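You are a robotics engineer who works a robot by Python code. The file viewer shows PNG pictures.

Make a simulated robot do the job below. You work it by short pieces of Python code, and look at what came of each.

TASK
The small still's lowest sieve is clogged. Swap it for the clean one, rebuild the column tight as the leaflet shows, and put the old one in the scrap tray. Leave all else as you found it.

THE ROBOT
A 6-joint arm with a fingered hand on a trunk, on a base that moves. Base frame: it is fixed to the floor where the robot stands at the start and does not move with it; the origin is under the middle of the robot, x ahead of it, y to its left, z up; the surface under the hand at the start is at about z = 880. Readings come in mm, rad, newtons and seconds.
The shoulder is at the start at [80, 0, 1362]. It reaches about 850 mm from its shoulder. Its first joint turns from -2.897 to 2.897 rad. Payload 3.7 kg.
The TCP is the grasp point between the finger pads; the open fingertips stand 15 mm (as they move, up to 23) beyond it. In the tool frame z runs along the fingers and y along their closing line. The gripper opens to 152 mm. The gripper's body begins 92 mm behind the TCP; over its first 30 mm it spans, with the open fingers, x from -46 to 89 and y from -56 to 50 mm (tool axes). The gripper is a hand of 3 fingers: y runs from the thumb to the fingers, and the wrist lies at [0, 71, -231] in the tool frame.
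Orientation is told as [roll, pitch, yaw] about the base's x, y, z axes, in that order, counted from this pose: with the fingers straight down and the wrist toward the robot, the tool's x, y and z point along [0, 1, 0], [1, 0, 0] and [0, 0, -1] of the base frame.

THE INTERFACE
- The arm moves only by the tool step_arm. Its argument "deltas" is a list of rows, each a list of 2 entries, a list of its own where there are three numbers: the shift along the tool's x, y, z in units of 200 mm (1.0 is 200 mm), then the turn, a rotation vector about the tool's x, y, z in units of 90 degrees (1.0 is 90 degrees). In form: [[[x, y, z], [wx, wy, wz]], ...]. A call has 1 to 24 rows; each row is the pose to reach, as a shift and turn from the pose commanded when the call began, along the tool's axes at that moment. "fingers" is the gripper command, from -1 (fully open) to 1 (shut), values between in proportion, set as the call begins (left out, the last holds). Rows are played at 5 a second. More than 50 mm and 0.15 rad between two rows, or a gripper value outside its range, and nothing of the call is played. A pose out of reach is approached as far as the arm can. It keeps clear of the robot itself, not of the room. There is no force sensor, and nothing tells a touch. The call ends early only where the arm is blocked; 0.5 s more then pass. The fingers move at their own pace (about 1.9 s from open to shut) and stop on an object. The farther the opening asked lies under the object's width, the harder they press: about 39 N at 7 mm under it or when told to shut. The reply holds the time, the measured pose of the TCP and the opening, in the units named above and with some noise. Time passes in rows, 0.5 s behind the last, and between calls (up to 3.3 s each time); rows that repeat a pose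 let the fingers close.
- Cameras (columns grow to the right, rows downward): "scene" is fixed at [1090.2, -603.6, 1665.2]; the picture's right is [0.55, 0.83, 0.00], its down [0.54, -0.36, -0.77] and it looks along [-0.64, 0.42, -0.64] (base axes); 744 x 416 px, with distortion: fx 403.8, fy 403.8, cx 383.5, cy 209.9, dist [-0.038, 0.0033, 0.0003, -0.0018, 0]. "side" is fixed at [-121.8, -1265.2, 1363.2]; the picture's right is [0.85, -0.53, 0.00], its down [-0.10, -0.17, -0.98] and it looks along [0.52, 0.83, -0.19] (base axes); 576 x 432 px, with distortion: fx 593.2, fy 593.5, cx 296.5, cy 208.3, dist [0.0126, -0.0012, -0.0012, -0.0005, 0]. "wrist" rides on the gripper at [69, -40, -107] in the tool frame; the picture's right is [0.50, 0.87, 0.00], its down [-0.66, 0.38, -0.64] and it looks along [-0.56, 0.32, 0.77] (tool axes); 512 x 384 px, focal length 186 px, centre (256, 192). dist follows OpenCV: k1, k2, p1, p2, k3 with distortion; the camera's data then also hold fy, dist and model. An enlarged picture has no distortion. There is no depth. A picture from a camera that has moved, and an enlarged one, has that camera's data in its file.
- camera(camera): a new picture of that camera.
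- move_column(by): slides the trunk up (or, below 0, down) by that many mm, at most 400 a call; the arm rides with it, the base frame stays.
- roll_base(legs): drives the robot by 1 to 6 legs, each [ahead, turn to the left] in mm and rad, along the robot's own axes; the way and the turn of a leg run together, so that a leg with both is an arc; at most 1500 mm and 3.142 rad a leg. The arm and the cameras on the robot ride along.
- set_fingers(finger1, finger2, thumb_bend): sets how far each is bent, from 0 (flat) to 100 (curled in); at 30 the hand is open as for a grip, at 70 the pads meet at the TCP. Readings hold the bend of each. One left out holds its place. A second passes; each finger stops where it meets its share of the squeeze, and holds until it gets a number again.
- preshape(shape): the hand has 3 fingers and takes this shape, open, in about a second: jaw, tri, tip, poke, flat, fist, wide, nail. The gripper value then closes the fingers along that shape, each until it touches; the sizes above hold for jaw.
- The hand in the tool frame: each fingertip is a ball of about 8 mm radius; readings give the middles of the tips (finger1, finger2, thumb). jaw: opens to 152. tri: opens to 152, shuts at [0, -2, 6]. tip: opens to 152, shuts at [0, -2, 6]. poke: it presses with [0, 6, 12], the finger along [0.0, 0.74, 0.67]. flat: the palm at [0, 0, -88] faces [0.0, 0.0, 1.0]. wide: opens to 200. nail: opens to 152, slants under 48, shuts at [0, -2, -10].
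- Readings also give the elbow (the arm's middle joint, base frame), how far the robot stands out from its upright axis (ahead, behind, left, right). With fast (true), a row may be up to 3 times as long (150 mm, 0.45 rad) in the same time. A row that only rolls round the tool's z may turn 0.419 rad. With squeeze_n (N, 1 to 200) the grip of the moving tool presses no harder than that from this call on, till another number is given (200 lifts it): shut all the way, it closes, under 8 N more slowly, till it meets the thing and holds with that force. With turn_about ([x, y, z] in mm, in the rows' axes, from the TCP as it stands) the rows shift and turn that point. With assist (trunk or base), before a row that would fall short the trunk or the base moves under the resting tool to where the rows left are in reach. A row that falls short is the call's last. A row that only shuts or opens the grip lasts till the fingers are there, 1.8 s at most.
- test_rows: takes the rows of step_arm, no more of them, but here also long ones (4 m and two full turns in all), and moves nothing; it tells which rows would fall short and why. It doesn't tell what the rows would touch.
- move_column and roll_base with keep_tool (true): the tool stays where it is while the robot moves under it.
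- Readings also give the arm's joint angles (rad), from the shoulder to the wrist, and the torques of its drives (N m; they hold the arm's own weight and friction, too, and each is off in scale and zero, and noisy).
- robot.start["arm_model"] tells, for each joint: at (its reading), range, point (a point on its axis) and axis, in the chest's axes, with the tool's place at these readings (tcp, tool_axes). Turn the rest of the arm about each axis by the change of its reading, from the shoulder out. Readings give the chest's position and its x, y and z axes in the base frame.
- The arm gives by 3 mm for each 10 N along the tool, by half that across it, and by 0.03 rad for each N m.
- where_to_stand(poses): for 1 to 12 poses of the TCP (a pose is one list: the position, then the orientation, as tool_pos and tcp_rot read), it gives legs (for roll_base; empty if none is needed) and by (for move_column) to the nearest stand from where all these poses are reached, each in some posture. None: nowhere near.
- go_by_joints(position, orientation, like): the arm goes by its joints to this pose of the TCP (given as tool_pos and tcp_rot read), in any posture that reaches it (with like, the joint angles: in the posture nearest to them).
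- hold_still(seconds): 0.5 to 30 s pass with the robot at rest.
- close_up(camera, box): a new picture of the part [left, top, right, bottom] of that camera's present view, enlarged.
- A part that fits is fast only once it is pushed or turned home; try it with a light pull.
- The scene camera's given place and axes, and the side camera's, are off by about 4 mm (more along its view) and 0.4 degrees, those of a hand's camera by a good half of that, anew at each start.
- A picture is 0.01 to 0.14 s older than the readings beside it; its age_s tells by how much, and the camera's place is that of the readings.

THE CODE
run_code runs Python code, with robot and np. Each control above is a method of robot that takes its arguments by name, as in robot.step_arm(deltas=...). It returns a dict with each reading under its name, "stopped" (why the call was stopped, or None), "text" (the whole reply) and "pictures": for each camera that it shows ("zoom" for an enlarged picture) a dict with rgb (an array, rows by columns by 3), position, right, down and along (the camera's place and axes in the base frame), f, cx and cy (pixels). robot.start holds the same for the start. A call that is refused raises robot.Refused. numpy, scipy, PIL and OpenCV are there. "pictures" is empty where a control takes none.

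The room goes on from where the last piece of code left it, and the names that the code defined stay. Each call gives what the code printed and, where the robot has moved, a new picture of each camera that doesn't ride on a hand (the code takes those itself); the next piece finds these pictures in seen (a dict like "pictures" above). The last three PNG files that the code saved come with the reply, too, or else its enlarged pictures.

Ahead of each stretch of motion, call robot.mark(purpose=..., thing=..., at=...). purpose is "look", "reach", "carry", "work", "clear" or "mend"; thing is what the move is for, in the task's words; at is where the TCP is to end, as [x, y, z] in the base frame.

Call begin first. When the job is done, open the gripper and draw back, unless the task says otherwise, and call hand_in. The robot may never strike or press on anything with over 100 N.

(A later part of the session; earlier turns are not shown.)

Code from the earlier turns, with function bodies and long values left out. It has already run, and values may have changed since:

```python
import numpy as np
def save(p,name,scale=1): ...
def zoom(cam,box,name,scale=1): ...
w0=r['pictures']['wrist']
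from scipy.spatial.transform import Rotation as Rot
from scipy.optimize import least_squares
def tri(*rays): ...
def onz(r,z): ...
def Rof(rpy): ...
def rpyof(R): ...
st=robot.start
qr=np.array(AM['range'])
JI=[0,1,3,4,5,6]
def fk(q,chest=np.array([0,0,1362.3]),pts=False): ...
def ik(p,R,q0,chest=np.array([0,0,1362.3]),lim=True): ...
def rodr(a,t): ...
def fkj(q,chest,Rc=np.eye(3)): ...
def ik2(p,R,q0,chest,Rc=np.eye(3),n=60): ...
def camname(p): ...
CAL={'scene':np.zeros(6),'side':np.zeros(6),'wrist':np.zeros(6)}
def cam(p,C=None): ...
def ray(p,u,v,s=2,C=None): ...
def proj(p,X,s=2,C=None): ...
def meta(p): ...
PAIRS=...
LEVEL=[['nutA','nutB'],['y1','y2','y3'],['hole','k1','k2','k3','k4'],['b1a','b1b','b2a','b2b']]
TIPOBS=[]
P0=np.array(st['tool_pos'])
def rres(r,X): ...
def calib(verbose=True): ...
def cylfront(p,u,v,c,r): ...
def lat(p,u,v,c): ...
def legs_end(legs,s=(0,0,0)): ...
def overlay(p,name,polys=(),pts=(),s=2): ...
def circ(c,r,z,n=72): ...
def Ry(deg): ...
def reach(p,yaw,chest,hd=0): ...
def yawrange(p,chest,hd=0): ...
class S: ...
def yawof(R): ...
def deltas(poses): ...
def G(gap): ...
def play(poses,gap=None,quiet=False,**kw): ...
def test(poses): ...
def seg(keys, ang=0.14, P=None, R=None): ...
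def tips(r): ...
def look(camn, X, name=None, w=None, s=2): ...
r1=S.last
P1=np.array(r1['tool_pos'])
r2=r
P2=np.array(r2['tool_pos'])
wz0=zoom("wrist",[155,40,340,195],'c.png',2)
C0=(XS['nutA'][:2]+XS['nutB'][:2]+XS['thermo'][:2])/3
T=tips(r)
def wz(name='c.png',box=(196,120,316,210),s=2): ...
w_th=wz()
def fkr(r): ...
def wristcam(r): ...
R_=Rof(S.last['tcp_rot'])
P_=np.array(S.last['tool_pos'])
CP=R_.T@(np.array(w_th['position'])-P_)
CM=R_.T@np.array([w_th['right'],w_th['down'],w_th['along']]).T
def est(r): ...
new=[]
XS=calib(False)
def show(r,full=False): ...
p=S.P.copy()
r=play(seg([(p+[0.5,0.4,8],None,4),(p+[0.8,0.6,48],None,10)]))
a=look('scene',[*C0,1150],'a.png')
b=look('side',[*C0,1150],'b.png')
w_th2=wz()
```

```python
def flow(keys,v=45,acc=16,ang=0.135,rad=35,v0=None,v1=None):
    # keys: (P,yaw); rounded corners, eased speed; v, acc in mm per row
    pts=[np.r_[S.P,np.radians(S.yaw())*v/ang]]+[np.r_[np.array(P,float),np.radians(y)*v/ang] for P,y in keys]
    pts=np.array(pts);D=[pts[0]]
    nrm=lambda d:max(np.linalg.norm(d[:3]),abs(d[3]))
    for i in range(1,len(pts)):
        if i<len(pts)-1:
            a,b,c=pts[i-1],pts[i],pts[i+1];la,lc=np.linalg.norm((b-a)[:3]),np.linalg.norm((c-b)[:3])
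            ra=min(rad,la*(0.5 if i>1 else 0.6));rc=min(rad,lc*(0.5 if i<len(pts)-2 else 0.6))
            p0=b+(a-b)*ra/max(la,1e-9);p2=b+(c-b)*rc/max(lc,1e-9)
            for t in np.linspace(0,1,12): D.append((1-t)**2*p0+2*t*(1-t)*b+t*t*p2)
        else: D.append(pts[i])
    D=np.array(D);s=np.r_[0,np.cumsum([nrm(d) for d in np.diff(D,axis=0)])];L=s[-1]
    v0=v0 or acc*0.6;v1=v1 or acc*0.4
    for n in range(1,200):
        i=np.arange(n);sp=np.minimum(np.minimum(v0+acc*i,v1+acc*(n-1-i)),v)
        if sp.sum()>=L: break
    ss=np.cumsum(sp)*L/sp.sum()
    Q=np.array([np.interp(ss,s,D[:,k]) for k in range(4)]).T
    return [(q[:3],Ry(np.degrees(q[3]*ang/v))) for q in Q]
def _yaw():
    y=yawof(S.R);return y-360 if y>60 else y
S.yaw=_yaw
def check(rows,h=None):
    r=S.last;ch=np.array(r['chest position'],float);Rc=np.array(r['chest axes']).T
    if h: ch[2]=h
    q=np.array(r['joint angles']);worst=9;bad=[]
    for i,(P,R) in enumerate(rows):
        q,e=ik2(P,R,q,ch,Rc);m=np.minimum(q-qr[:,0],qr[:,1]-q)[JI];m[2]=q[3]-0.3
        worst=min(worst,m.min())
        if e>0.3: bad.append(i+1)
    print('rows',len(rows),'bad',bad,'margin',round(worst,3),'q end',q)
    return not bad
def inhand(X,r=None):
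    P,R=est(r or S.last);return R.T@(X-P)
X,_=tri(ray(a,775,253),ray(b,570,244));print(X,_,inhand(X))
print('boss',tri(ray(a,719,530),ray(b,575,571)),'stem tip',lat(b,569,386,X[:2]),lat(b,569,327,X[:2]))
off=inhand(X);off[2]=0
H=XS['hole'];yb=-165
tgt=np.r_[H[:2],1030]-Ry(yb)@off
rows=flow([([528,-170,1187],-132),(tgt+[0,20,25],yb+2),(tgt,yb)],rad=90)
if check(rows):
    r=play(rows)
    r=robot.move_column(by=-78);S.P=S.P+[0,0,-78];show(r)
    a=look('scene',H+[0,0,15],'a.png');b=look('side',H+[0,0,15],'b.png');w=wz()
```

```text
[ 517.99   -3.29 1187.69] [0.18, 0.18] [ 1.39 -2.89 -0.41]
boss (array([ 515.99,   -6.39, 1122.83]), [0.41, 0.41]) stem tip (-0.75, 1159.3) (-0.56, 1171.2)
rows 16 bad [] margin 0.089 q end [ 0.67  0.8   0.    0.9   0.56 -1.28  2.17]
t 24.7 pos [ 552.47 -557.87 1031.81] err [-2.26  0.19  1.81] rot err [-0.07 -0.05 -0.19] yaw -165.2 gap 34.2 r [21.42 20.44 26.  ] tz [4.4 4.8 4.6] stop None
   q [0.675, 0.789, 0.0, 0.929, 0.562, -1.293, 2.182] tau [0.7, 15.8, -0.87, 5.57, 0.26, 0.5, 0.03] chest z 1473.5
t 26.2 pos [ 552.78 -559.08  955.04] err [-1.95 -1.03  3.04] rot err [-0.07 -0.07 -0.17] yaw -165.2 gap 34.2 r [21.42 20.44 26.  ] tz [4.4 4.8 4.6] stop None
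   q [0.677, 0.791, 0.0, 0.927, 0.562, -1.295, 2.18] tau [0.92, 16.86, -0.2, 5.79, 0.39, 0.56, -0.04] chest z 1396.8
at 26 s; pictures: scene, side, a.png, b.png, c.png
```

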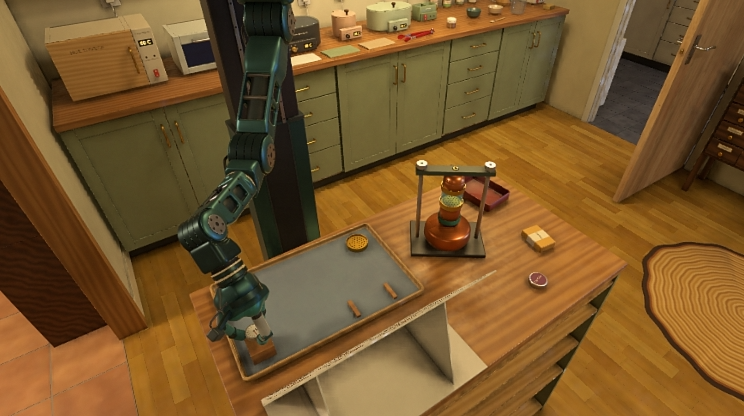

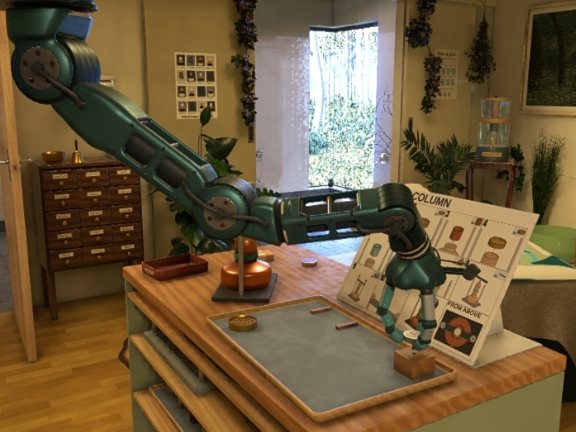

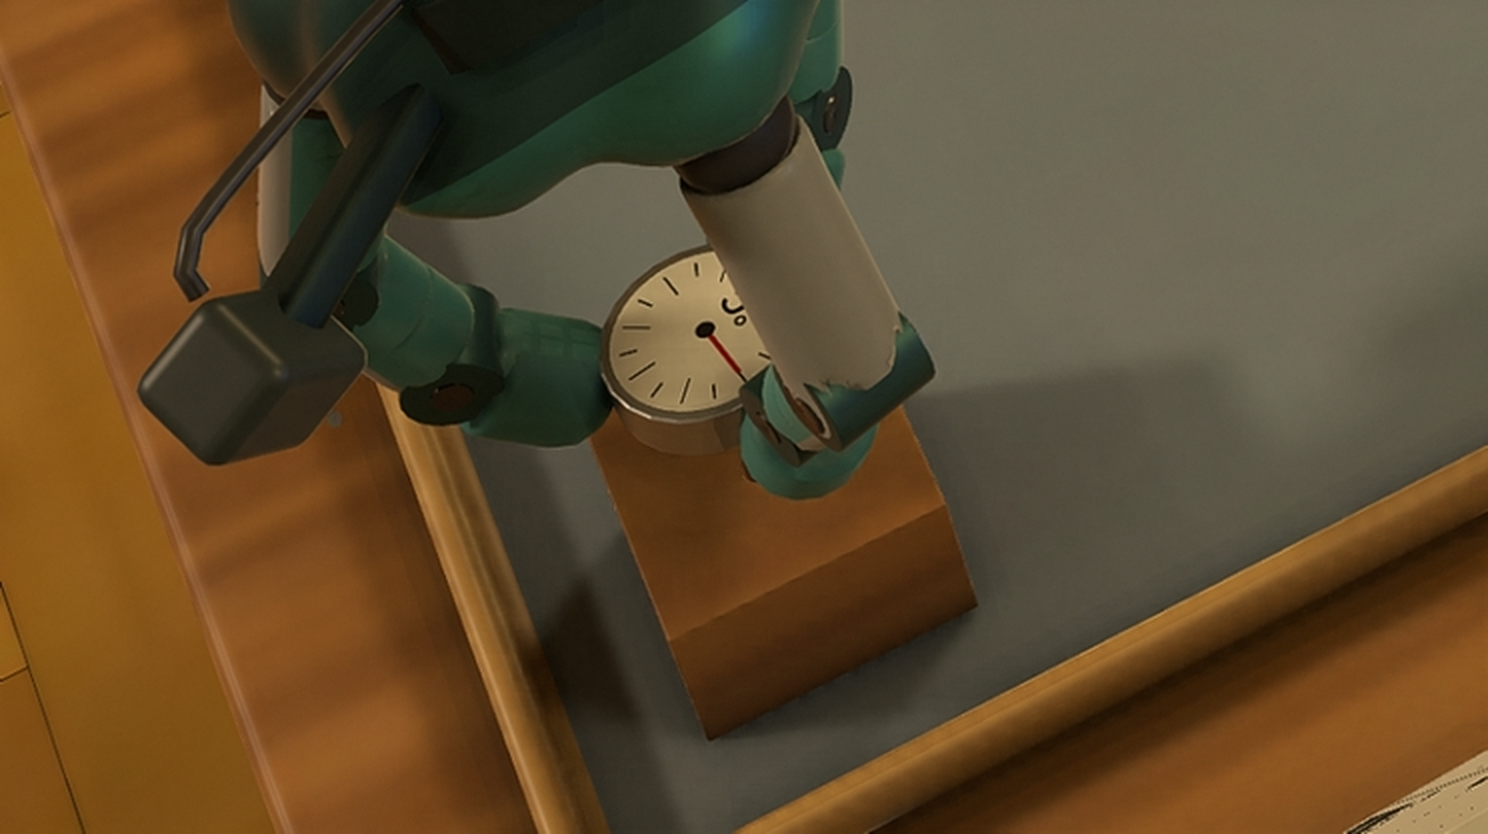

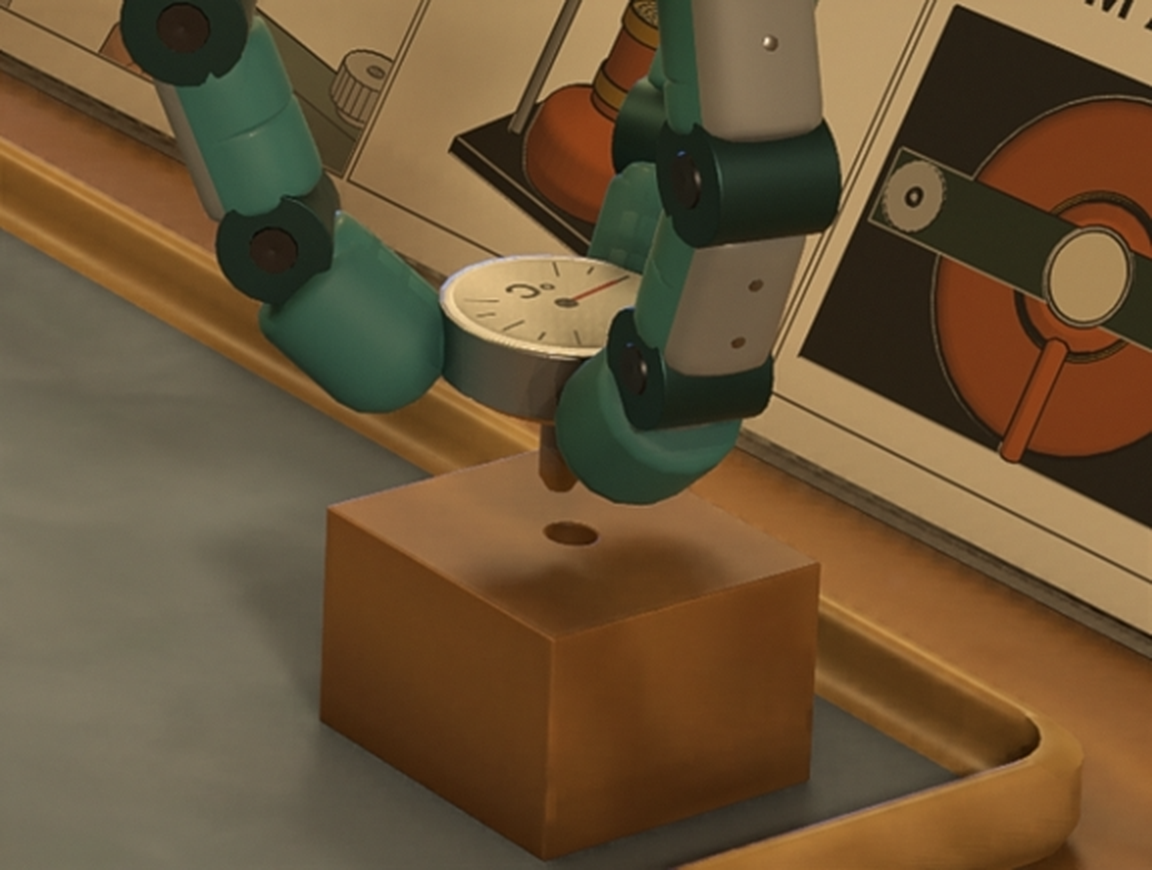

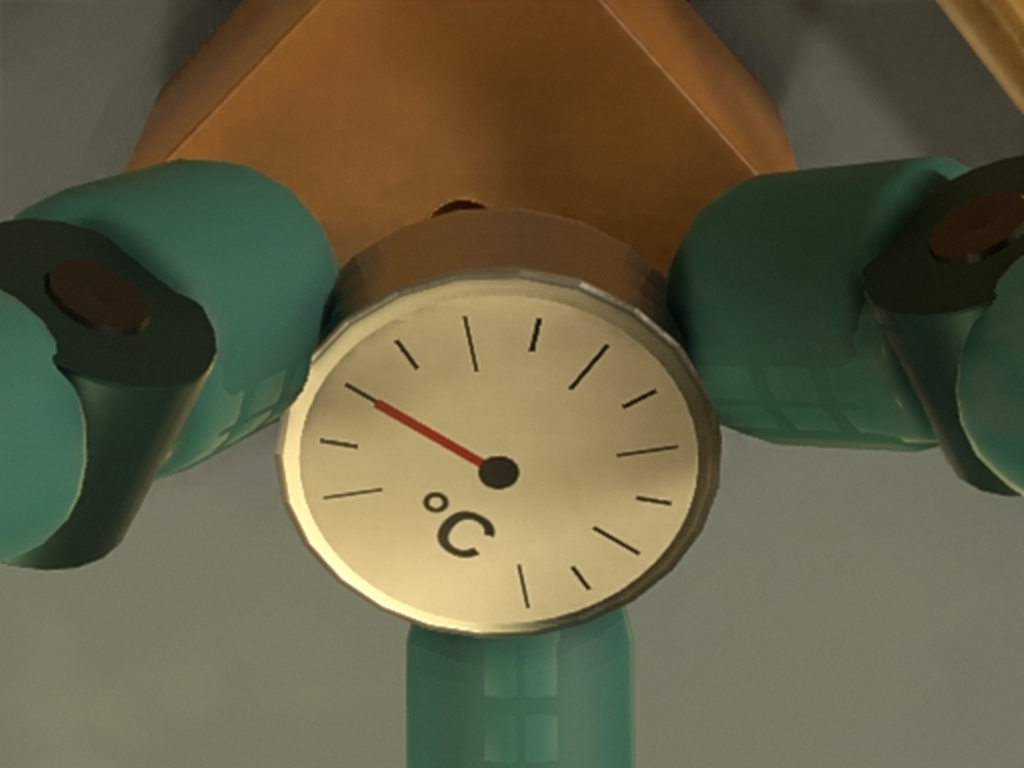

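```python
X,e=tri(ray(a,706,329),ray(b,567,302));print(X,e,inhand(X),H, lat(b,557,490,X[:2]),lat(b,571,533,H[:2]))
d=np.r_[H[:2]-X[:2],0];print(d)
# true commanded frame is turned a little against my book-keeping
S.R=Rot.from_rotvec(np.radians([-0.15,0,-0.2])).as_matrix()@S.R;S.P=est(S.last)[0]
p=S.P+d;R_=Ry(S.yaw())
zt=S.P[2]-(X[2]-(H[2]+15+3.2))
rows=seg([(p+[0,0,-3],R_,4),(np.r_[p[:2],zt],None,4)])
r=play(rows)
a=look('scene',H+[0,0,15],'a.png');b=look('side',H+[0,0,15],'b.png');w=wz()
```

```text
[ 553.9  -559.65  954.25] [0.16, 0.16] [ 0.83 -0.94  0.79] [ 557.88 -558.65  917.34] (-0.16, 925.4) (-0.11, 917.4)
[3.98 1.   0.  ]
t 27.9 pos [ 556.91 -557.4   935.73] err [ 0.15  0.69 -0.59] rot err [-0.08 -0.08  0.04] yaw -165.2 gap 34.9 r [22.99 20.44 26.  ] tz [5.2 4.8 4.6] stop None
   q [0.67, 0.803, 0.0, 0.831, 0.574, -1.22, 2.138] tau [0.42, 15.81, -0.42, 5.96, 0.27, 0.25, 0.14] chest z 1396.9
at 28 s; pictures: scene, side, a.png, b.png, c.png
```

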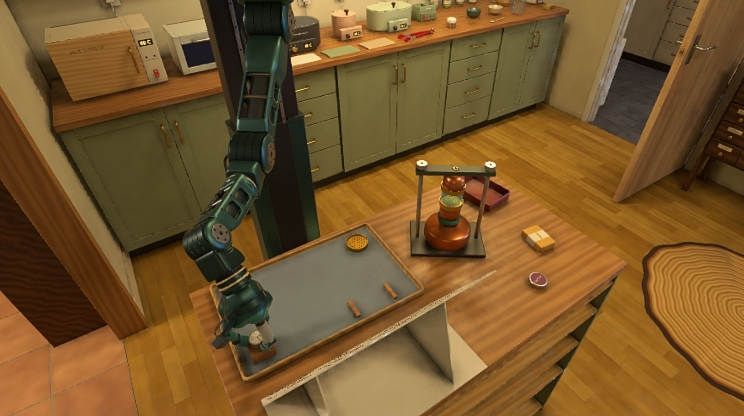

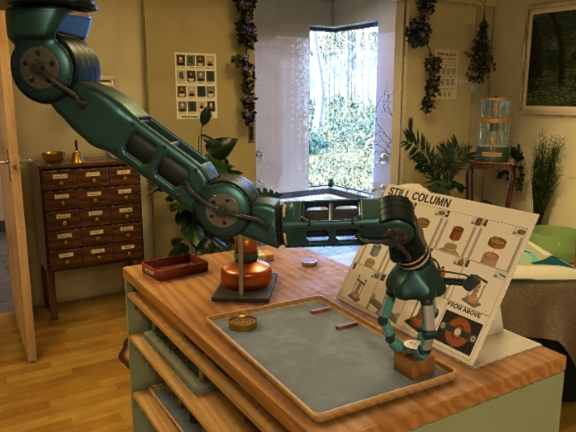

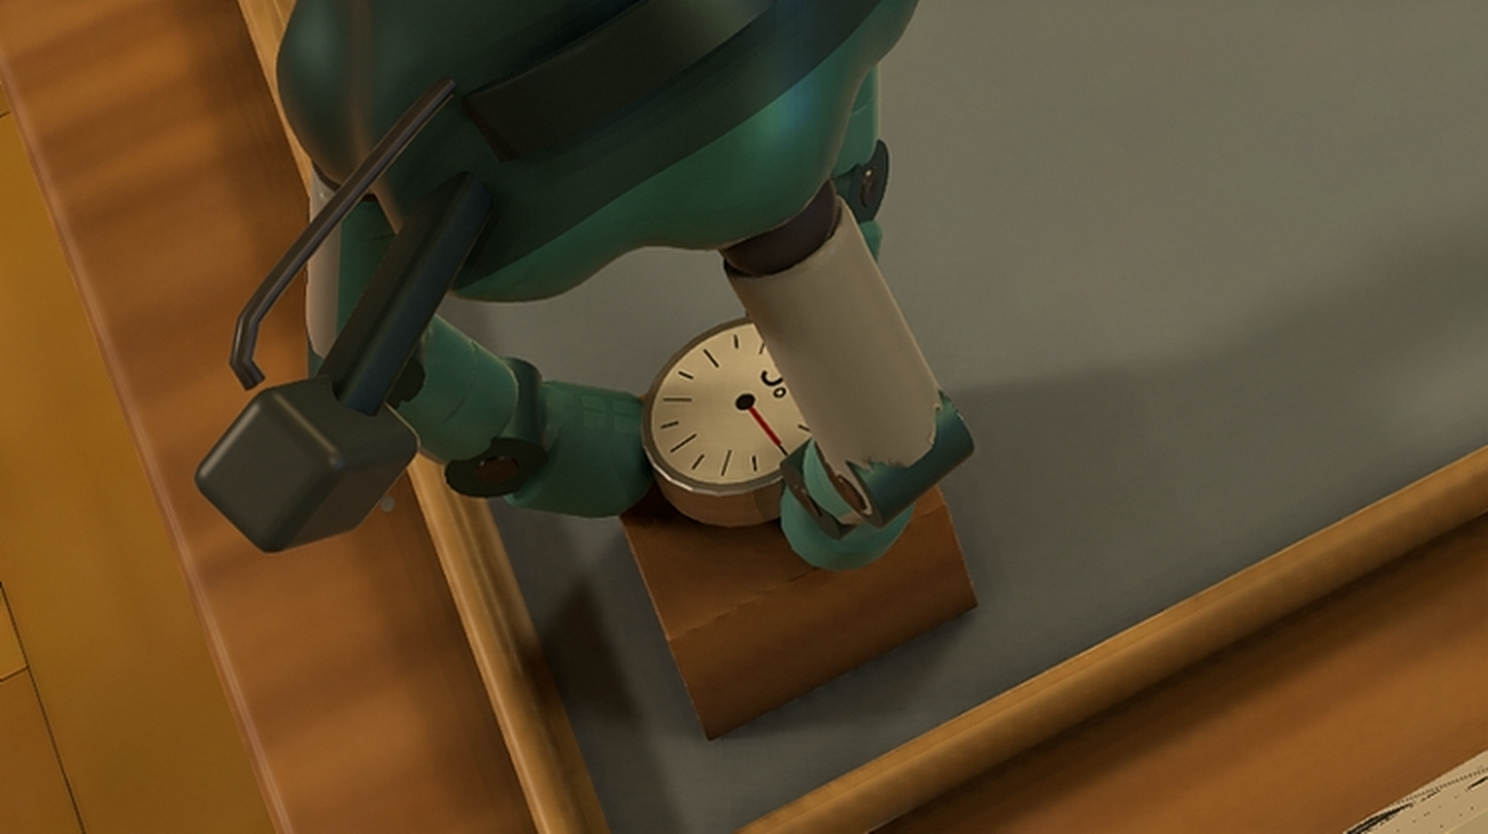

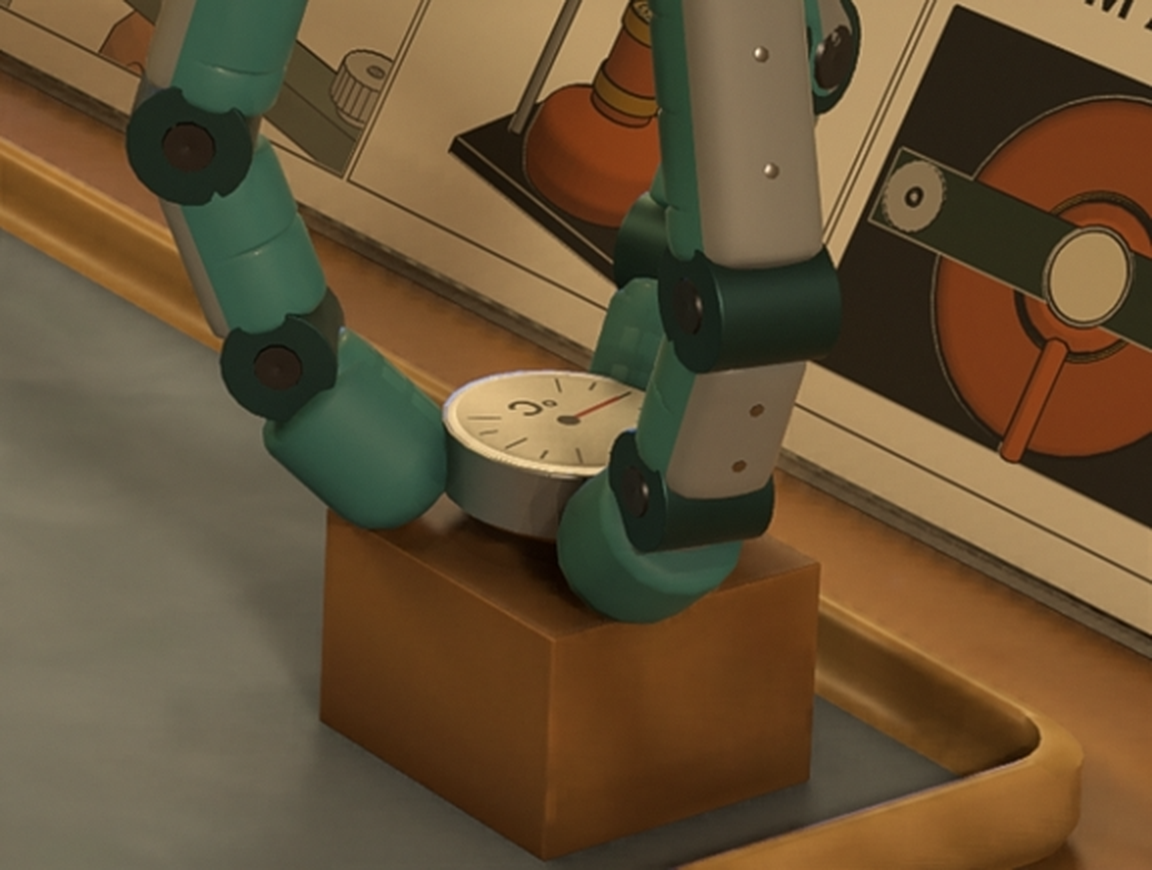

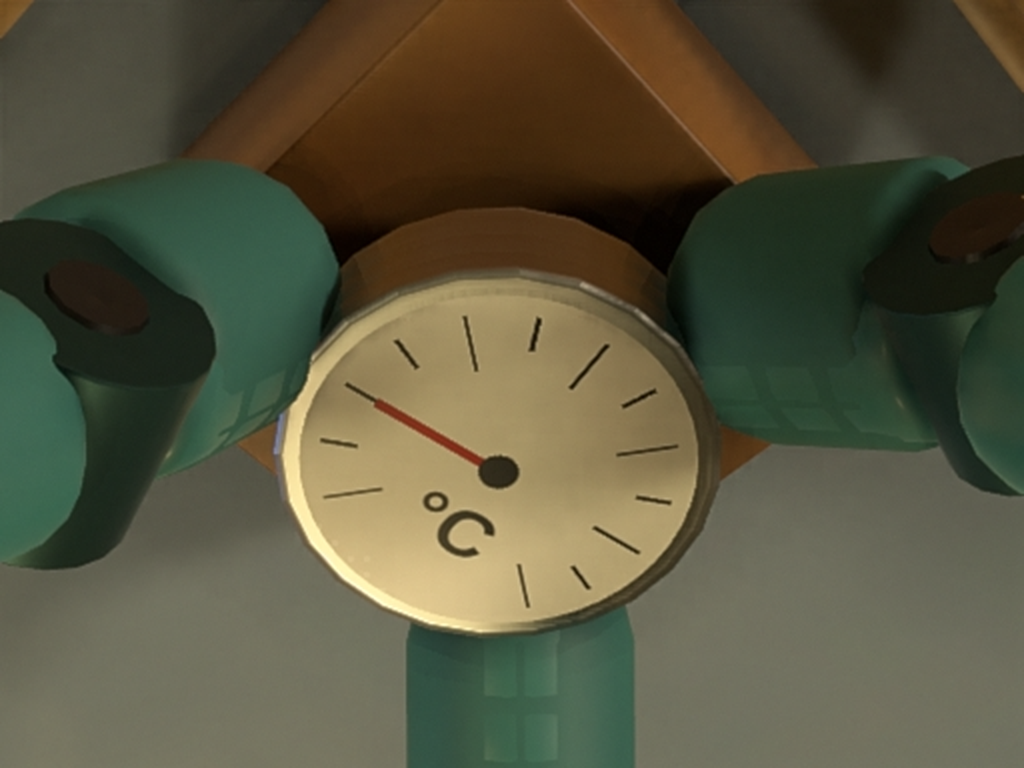

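```python
TH=dict(P=S.P.copy(),R=S.R.copy())
rb_above=S.last_above=None
r_ins=S.last;a_blk,b_blk,w_blk=meta(a),meta(b),meta(w)
robot.mark(purpose="clear",thing="thermometer",at=[557,-558,1014])
r=play([(S.P,S.R)],gap=48)
r=robot.move_column(by=78);S.P=S.P+[0,0,78];show(r)
a=look('scene',H+[0,0,15],'a.png');b=look('side',H+[0,0,15],'b.png');w=wz();r_up=r
a_l=meta(look('scene',[*C0,1150]));b_l=meta(look('side',[*C0,1150]))
save(a,'a.png',1);save(b,'b.png',1.5);save(w,'c.png',2)
print(len(S.log))
```

```text
t 29.4 pos [ 556.93 -557.53  936.23] err [ 0.17  0.56 -0.09] rot err [-0.12 -0.13  0.04] yaw -165.2 gap 49.1 r [30.89 32.65 32.  ] tz [5.4 5.9 5.4] stop None
   q [0.67, 0.803, 0.0, 0.833, 0.574, -1.22, 2.138] tau [0.85, 17.06, 0.54, 5.33, 0.24, 0.26, 0.04] chest z 1396.9
t 30.9 pos [ 555.79 -557.45 1013.58] err [-0.97  0.63 -0.74] rot err [-0.11 -0.09 -0.01] yaw -165.2 gap 50.0 r [30.89 32.65 33.41] tz [5.4 5.9 6. ] stop None
   q [0.672, 0.803, 0.0, 0.829, 0.574, -1.218, 2.136] tau [0.44, 15.61, 0.2, 5.47, 0.27, 0.19, 0.16] chest z 1475.2
7
at 31 s; pictures: scene, side, a.png, b.png, c.png
```

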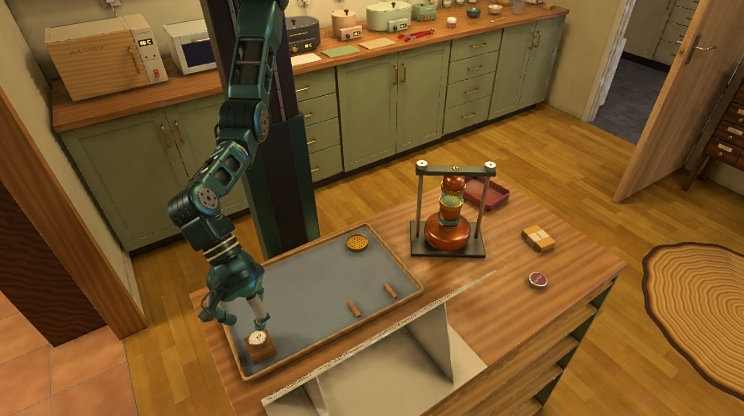

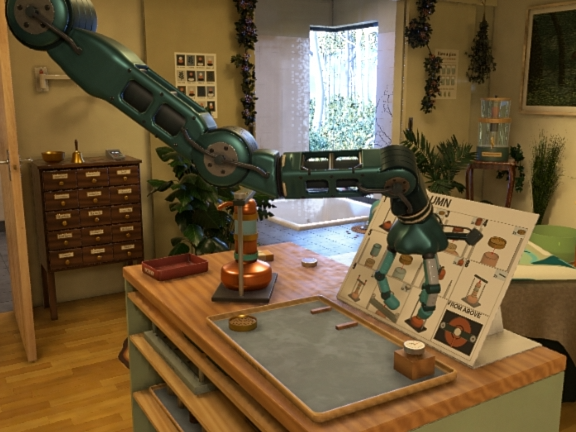

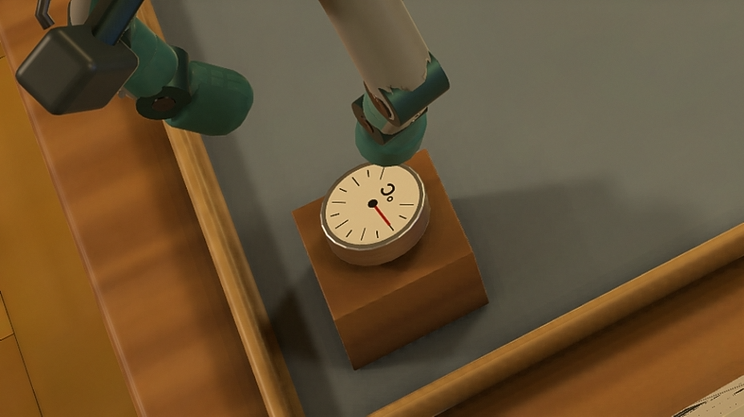

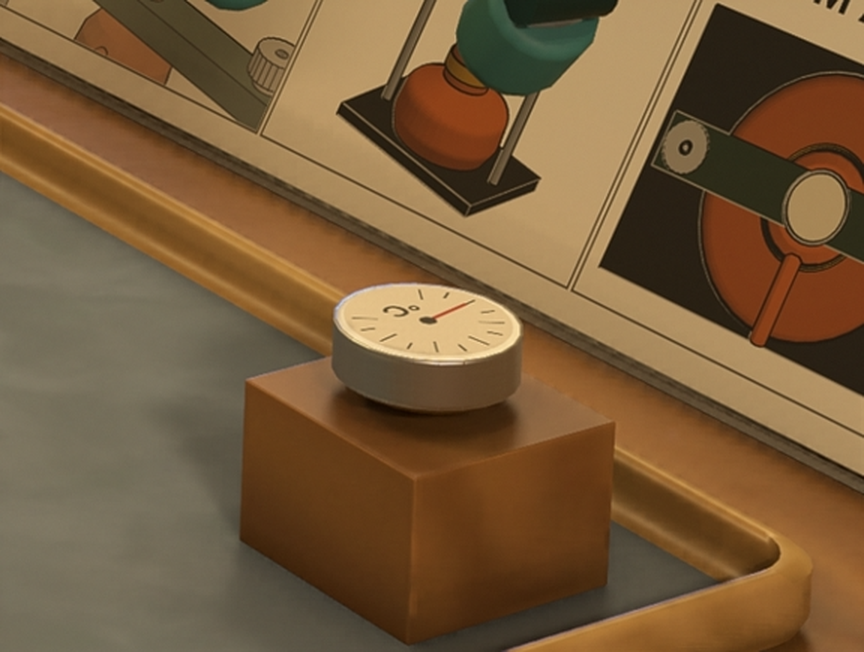

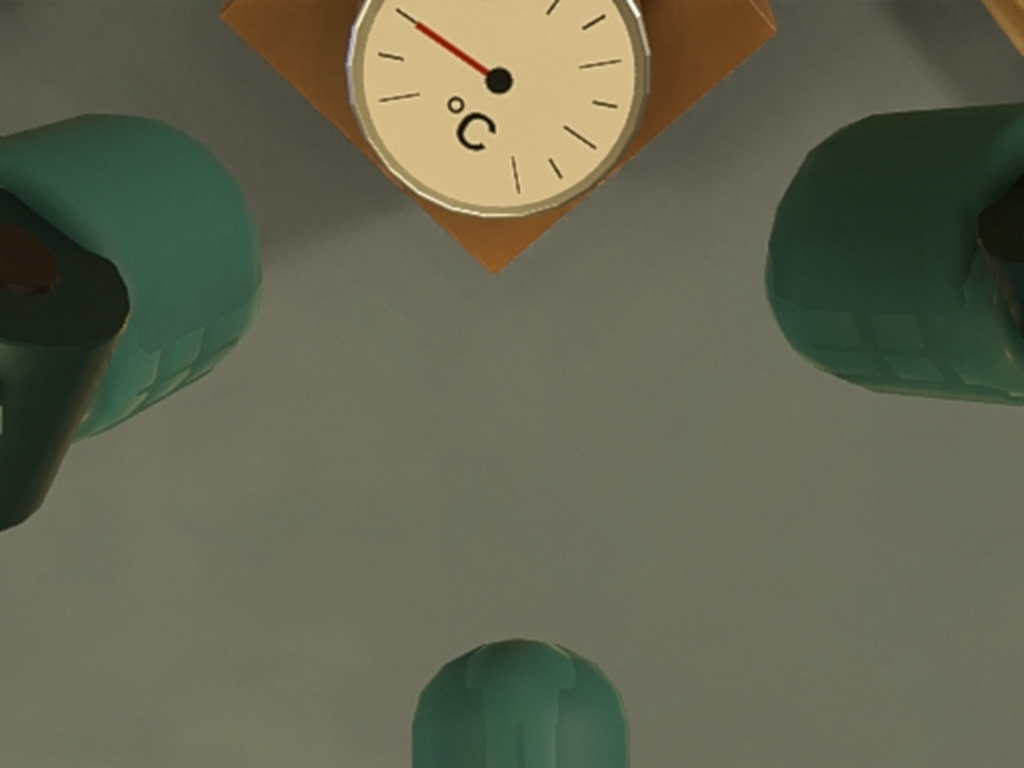

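```python
c40,s40=np.cos(np.radians(40)),np.sin(np.radians(40));eh=np.array([np.cos(np.radians(30)),-0.5,0])
CP=np.r_[80*eh[:2],-107.];CM=np.array([[0.5,np.cos(np.radians(30)),0],-c40*eh+[0,0,-s40],-s40*eh+[0,0,c40]]).T
print(CM, np.linalg.det(CM))
def wray(p,u,v,s=2,c=None):   # ray in the tool frame
    c=CAL['wrist'] if c is None else c
    d=CM@Rot.from_rotvec(c[3:]).as_matrix()@np.array([(u/s-p['cx'])/p['f'],(v/s-p['cy'])/p['f'],1])
    return CP+c[:3],d/np.linalg.norm(d)
def wproj(p,Xt,s=2):
    c=CAL['wrist'];Y=(np.asarray(Xt,float)-CP-c[:3])@(CM@Rot.from_rotvec(c[3:]).as_matrix())
    return np.stack([Y[...,0]/Y[...,2]*p['f']+p['cx'],Y[...,1]/Y[...,2]*p['f']+p['cy']],-1)*s
def poseW(p):
    M=np.array([p['right'],p['down'],p['along']],float).T;u,_,vt=np.linalg.svd(M@CM.T);R=u@vt
    return np.array(p['position'])-R@CP,R
def est3(r,p):
    P,R=est(r);P3,R3=poseW(p);u,_,vt=np.linalg.svd(2*R+R3);return (2*P+P3)/3,u@vt
for rr,p in ((st,w0),(r2,wz0),(S.log[2][2],w_th),(S.log[3][2],w_th2),(r_ins,w_blk),(r_up,w)):
    print(rr['tool_pos'],fkr(rr)[0],poseW(p)[0])
WF=dict(f=186.3,cx=256,cy=192)
PAIRS['boss']=[(b_l,575,571),(a_l,719,530)];PAIRS['dial_l']=[(b_l,570,244),(a_l,775,253)]
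PAIRS['dial_i']=[(b_blk,568,419),(a_blk,745,401)];PAIRS['dial_b']=[(meta(b),428/0.75,320/0.75),(meta(a),746,408)]
POSES={'st':est3(st,w0),'r1':est(r1),'r2':est3(r2,wz0),'l0':est(S.log[0][2]),'l2':est3(S.log[2][2],w_th),'l3':est3(S.log[3][2],w_th2),'ins':est3(r_ins,w_blk),'up':est3(r_up,w)}
WOBS=[('r2',meta(wz0),177,176,'nutB'),('r2',meta(wz0),590,481,'thermo'),('r2',meta(wz0),876,677,'nutA'),('r2',WF,700,283,'sieve'),
('l0',WF,277,188,'nutB'),('l0',WF,510,339,'thermo'),('l0',WF,657,422,'nutA'),('l2',meta(w_th),503,472,'thermo'),
('l3',meta(w_th2),524,153,'boss'),('l3',meta(w_th2),501,473,'dial_l'),('ins',w_blk,498,471,'dial_i'),('up',meta(w),499,80,'dial_b'),('up',meta(w),494,274,'k1')]
TO=[]
for ob,nm in zip(TIPOBS[:12]+TIPOBS[12::2],['st']*6+['r1']*6+['r2']*6): TO.append((nm,ob[0],ob[1],ob[2],ob[5]))
def calib2(verbose=True):
    names=list(POSES)
    def f(x):
        C={'scene':x[:6],'side':x[6:12],'wrist':np.zeros(6)};cw=x[12:18];res=[];Xs={};PP={}
        for i,k in enumerate(names):
            d=x[20+6*i:26+6*i];PP[k]=(POSES[k][0]+d[:3],Rot.from_rotvec(d[3:]).as_matrix()@POSES[k][1]);res+=list(d[:3]/0.45)+list(d[3:]/0.001)
        for k,ob in PAIRS.items():
            rs=[ray(p,u,v,2,C) for p,u,v in ob]
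            for nm,p,u,v,kk in WOBS:
                if kk==k:
                    o,d=wray(p,u,v,2,cw);P,R=PP[nm];rs.append((P+R@o,R@d))
            X,_=tri(*rs);Xs[k]=X
            for r in rs: res+=list(rres(r,X)/0.3)
        for g in LEVEL:
            zz=np.array([Xs[k][2] for k in g]);res+=list((zz-zz.mean())/0.3)
        for nm,p,u,v,t in TO:
            rad=np.r_[t[:2],0];rad/=np.linalg.norm(rad);P,R=PP[nm]
            res+=list(rres(ray(p,u,v,2,C),P+R@(t+rad*x[18]+np.array([0,0,x[19]])))/0.6)
        for j in (0,6): res+=list(x[j:j+3]/[3,3,6])+list(x[j+3:j+6]/0.006)
        res+=list(cw[:3]/2)+list(cw[3:]/0.004)+[x[18]/3,(x[19]+1.5)/1]
        f.Xs=Xs;f.PP=PP
        return np.array(res)
    x0=np.zeros(20+6*len(names));x0[:6]=CAL['scene'];x0[6:12]=CAL['side'];x0[12:18]=CAL['wrist']
    s=least_squares(f,x0,x_scale=[1,1,1,.001,.001,.001]*3+[1,1]+[1,1,1,.001,.001,.001]*len(names),max_nfev=12)
    CAL['scene']=s.x[:6];CAL['side']=s.x[6:12];CAL['wrist']=s.x[12:18];f(s.x)
    if verbose:
        for j in (0,6,12): print(s.x[j:j+3],np.degrees(s.x[j+3:j+6]))
        print(s.x[18:20],s.cost,{k:f.PP[k][0]-POSES[k][0] for k in names})
        print({k:f.Xs[k] for k in ('nutA','nutB','thermo','boss','hole','sieve','y1','k3b','dial_b','b1a','b2b')})
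    return f.Xs
XS=calib2()
for u,v,p in ((503,472,w_th),(501,473,w_th2),(498,471,w_blk)): print(onz(wray(p,u,v),0.0))
def yawlim(p,h=None,mg=0.03):
    r=S.last;ch=np.array(r['chest position'],float);Rc=np.array(r['chest axes']).T;hd=np.arctan2(Rc[1,0],Rc[0,0]);ok=[]
    if h: ch[2]=h
    for y in range(-215,-25,2):
        q,e=reach(p,y,ch,hd);m=np.minimum(q-qr[:,0],qr[:,1]-q)[JI];m[2]=q[3]-0.45
        if e<0.3 and m.min()>mg: ok.append(y)
    return (ok[0],ok[-1]) if ok else None
print(yawlim([563.4,60.4,1139]),yawlim([563.4,60.4,1150]),yawlim([563.4,60.4,1175]))
```

```text
[[ 0.5  -0.66 -0.56]
 [ 0.87  0.38  0.32]
 [ 0.   -0.64  0.77]] 0.9999999999999999
[525.5, 286.3, 987.4] [523.4  286.19 987.68] [524.66 286.07 987.52]
[514.7, 0.5, 1199.8] [ 512.77    0.69 1199.27] [ 512.49    0.42 1199.57]
[513.7, -7.1, 1139.1] [ 513.58   -6.9  1139.31] [ 512.35   -7.18 1138.42]
[515.0, -5.9, 1187.5] [ 515.71   -4.33 1187.09] [ 515.22   -4.02 1187.79]
[556.9, -557.1, 935.4] [ 556.92 -557.7   936.06] [ 555.78 -558.81  934.93]
[556.2, -557.0, 1013.2] [ 555.38 -557.9  1013.97] [ 556.78 -557.44 1012.17]
[ 4.31  0.61 -3.68] [0.29 0.12 0.21]
[ 1.53 -0.77 -1.07] [ 0.02  0.13 -0.08]
[-2.95  1.86  1.69] [-0.45 -0.13  0.16]
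[ 2.06 -1.82] 26.878813626838365 {'st': array([0.2 , 0.02, 0.11]), 'r1': array([-0.37,  0.12,  0.32]), 'r2': array([-0.17,  0.01, -0.24]), 'l0': array([-0.39, -0.17,  0.12]), 'l2': array([ 0.18,  0.06, -0.13]), 'l3': array([ 0.53, -0.08, -0.23]), 'ins': array([-0.03,  0.12,  0.08]), 'up': array([-0.06, -0.12, -0.04])}
{'nutA': array([ 468.1 ,  -72.61, 1135.1 ]), 'nutB': array([ 563.82,   60.34, 1135.06]), 'thermo': array([ 515.96,   -6.1 , 1139.59]), 'boss': array([ 516.23,   -6.38, 1123.23]), 'hole': array([ 559.58, -558.83,  917.72]), 'sieve': array([ 396.15, -223.15,  893.34]), 'y1': array([ 471.25,  -92.29, 1120.96]), 'k3b': array([ 583.12, -584.43,  884.17]), 'dial_b': array([ 559.11, -558.25,  934.02]), 'b1a': array([ 555.95, -243.22,  891.26]), 'b2b': array([ 601.66, -345.2 ,  891.94])}
[ 1.19 -1.69  0.  ]
[ 1.03 -1.78  0.  ]
[ 1.08 -2.09 -0.  ]
(-137, -57) (-137, -55) (-137, -53)
at 31 s; pictures: none, as the robot has not moved
```

```python
NA=XS['nutA'].copy();NB=XS['nutB'].copy();C0=(NA[:2]+NB[:2])/2
S.P=POSES['up'][0].copy()
robot.mark(purpose="reach",thing="far nut",at=[*map(float,NB[:2]),1139])
rows=flow([([555,-230,1180],-142),([*NB[:2],1180],-135),([*NB[:2],1145],-135)],rad=40,v1=4,acc=14)
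if check(rows):
    r=play(rows,gap=42)
    a=look('scene',NB,'a.png');b=look('side',NB,'b.png');w=wz()
```

```text
rows 19 bad [] margin 0.078 q end [-0.51  0.83  0.    1.28  0.17 -1.43  2.92]
t 35.0 pos [ 562.94   61.62 1145.4 ] err [-0.87  1.28  0.4 ] rot err [ 0.   -0.17 -0.16] yaw -135.2 gap 41.4 r [28.52 29.76 29.31] tz [6.4 5.4 5.8] stop None
   q [-0.517, 0.829, 0.0, 1.285, 0.161, -1.431, 2.923] tau [0.99, 17.05, -0.27, 6.17, 0.0, 0.57, 0.14] chest z 1475.2
at 35 s; pictures: scene, side, a.png, b.png, c.png
```

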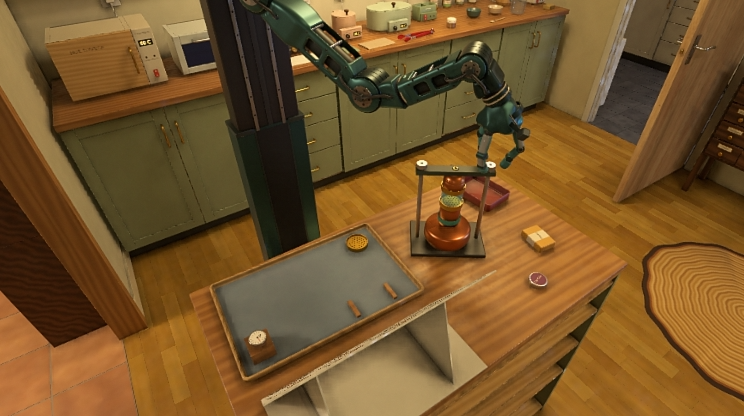

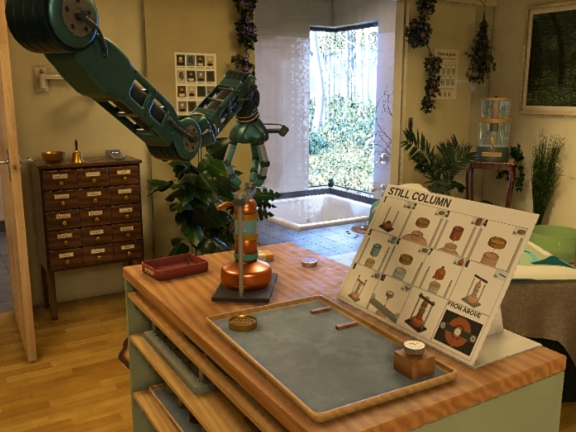

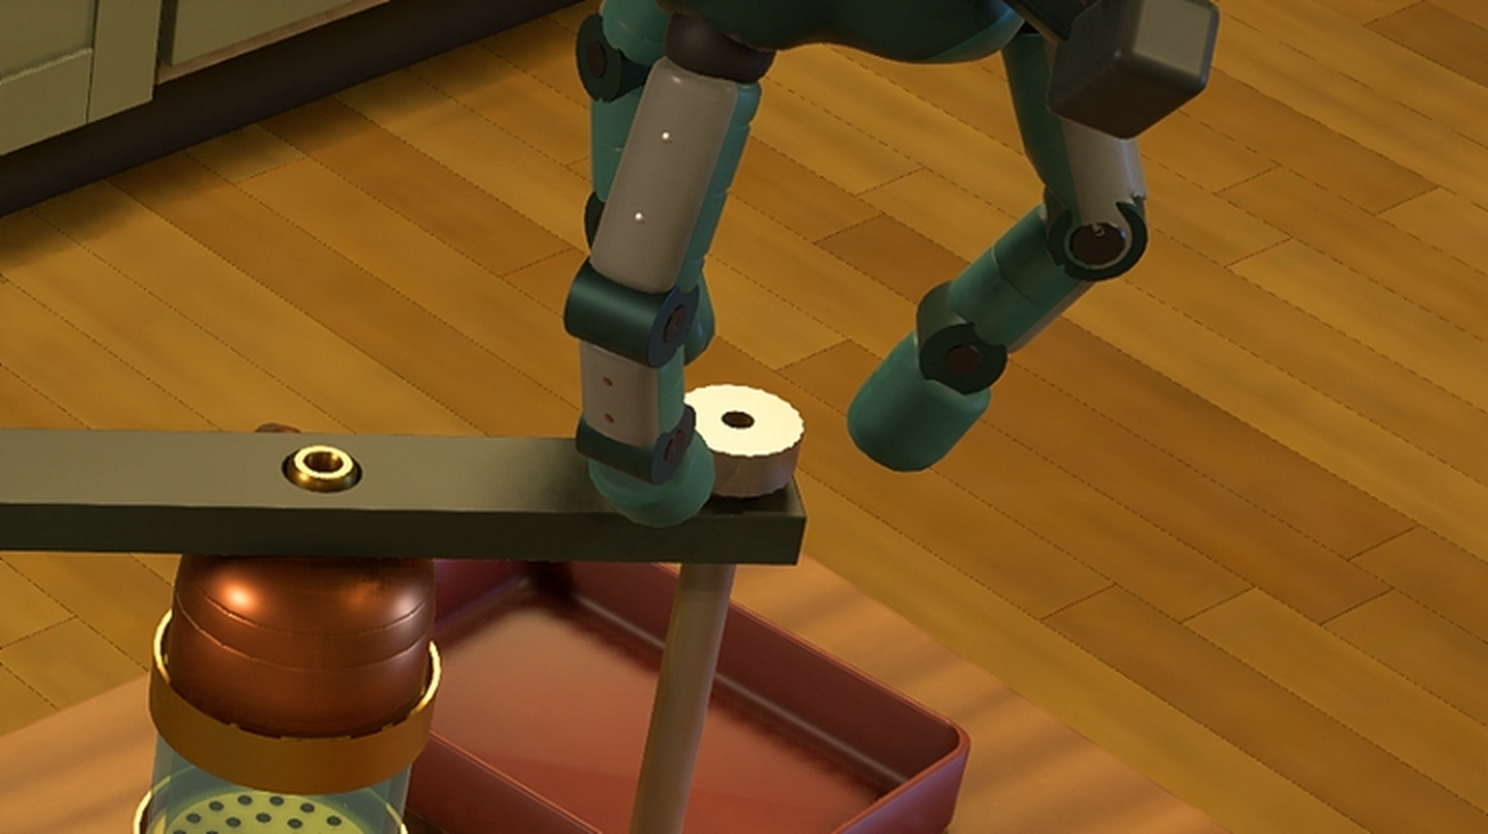

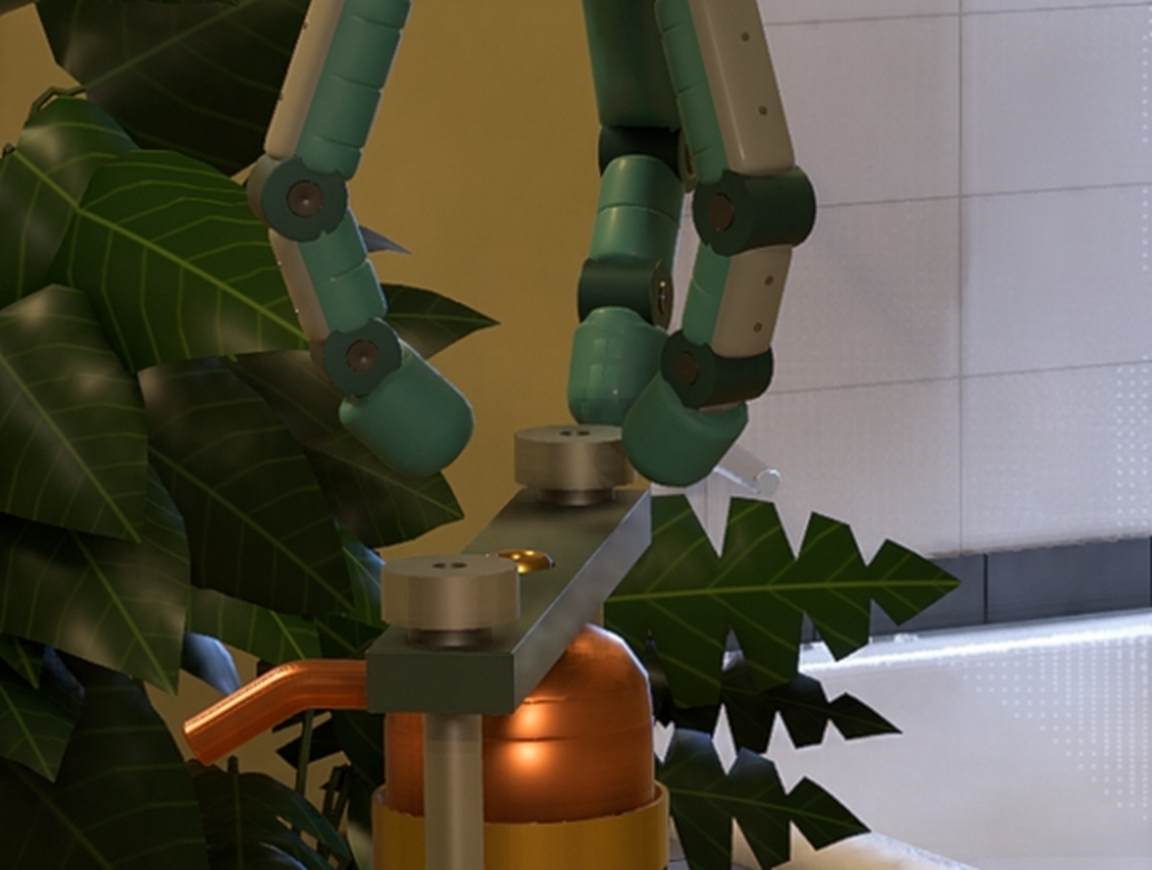

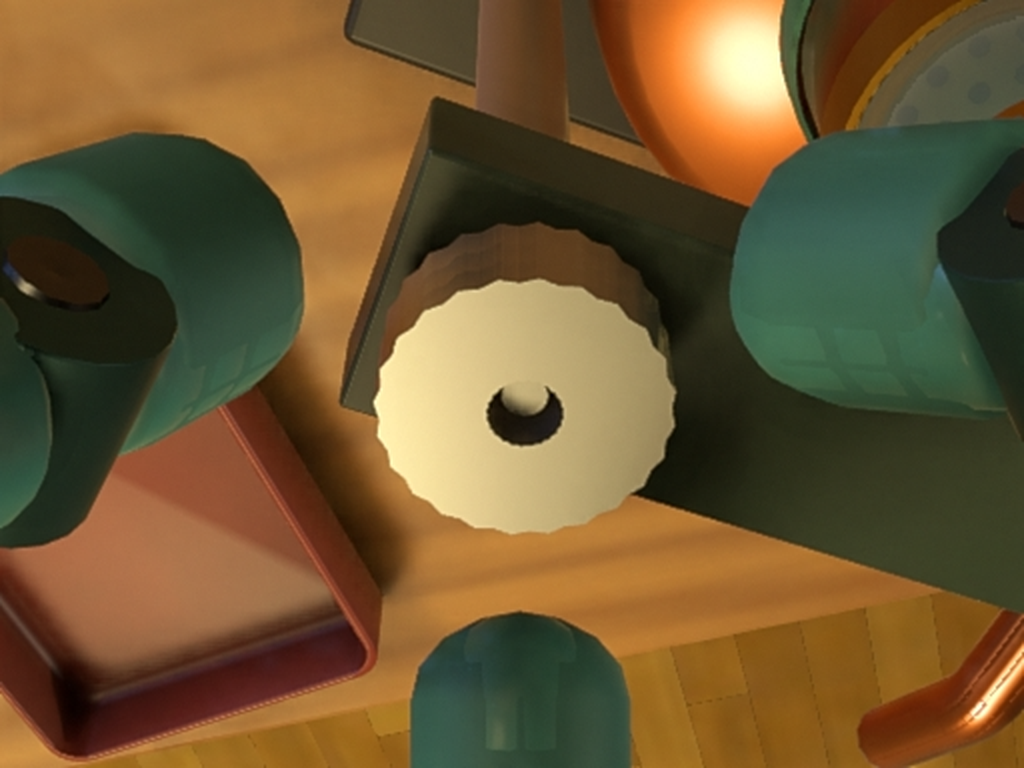

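```python
P,R=est3(S.last,w);o=onz(wray(w,525,413),P[2]-NB[2]);print('offset tool',o,'nut in base',P+R@o,'pose',P)
d=R@np.r_[o[:2],0];d[2]=0
S.P=P.copy();S.R=Rot.from_rotvec(np.radians([0,-0.08,-0.1])).as_matrix()@S.R
PB=np.r_[(P+d)[:2],1139.8]
r=play(seg([(PB,-135,3.5)]))
r=play([(S.P,S.R)],gap=0,squeeze_n=30)
w1=wz('a.png',s=1.5)
robot.mark(purpose="work",thing="far nut",at=[*map(float,PB)])
def turnrows(P,y0,y1,n,dz=0):
    s=np.arange(1,n+1)/n;s=0.55*s+0.45*(s*s*(3-2*s))
    return [(P+[0,0,dz*k],Ry(y0+(y1-y0)*k)) for k in s]
r=play(turnrows(PB,-135,-58,11))
b=look('side',NB,'b.png');w=wz()
```

```text
offset tool [ 1.17  0.46 10.3 ] nut in base [ 563.8    60.23 1135.06] pose [ 563.28   61.38 1145.37]
t 35.7 pos [ 564.22   61.3  1140.61] err [0.45 1.07 0.81] rot err [ 0.08 -0.22 -0.1 ] yaw -135.1 gap 41.4 r [28.52 29.76 29.31] tz [6.4 5.4 5.8] stop None
   q [-0.513, 0.826, 0.0, 1.274, 0.166, -1.417, 2.916] tau [0.56, 16.59, -0.48, 5.41, -0.1, 0.72, 0.16] chest z 1475.2
t 37.8 pos [ 564.51   61.06 1139.54] err [ 0.74  0.83 -0.26] rot err [0.25 0.3  0.12] yaw -134.9 gap 21.2 r [16.37 17.1  17.  ] tz [5.2 5.5 5.4] stop None
   q [-0.51, 0.826, 0.0, 1.272, 0.176, -1.421, 2.913] tau [0.52, 18.64, -0.97, 6.26, -0.05, 0.5, 0.23] chest z 1474.8
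t 40.4 pos [ 564.47   62.37 1139.48] err [ 0.7   2.14 -0.32] rot err [0.39 0.08 0.07] yaw -57.9 gap 21.3 r [16.37 17.1  17.  ] tz [5.2 5.5 5.4] stop None
   q [-0.421, 1.155, 0.0, 0.555, 0.714, -1.756, 1.564] tau [2.58, 19.84, -0.45, 5.08, 0.06, -0.25, 0.17] chest z 1474.2
at 40 s; pictures: scene, side, a.png, b.png, c.png
```

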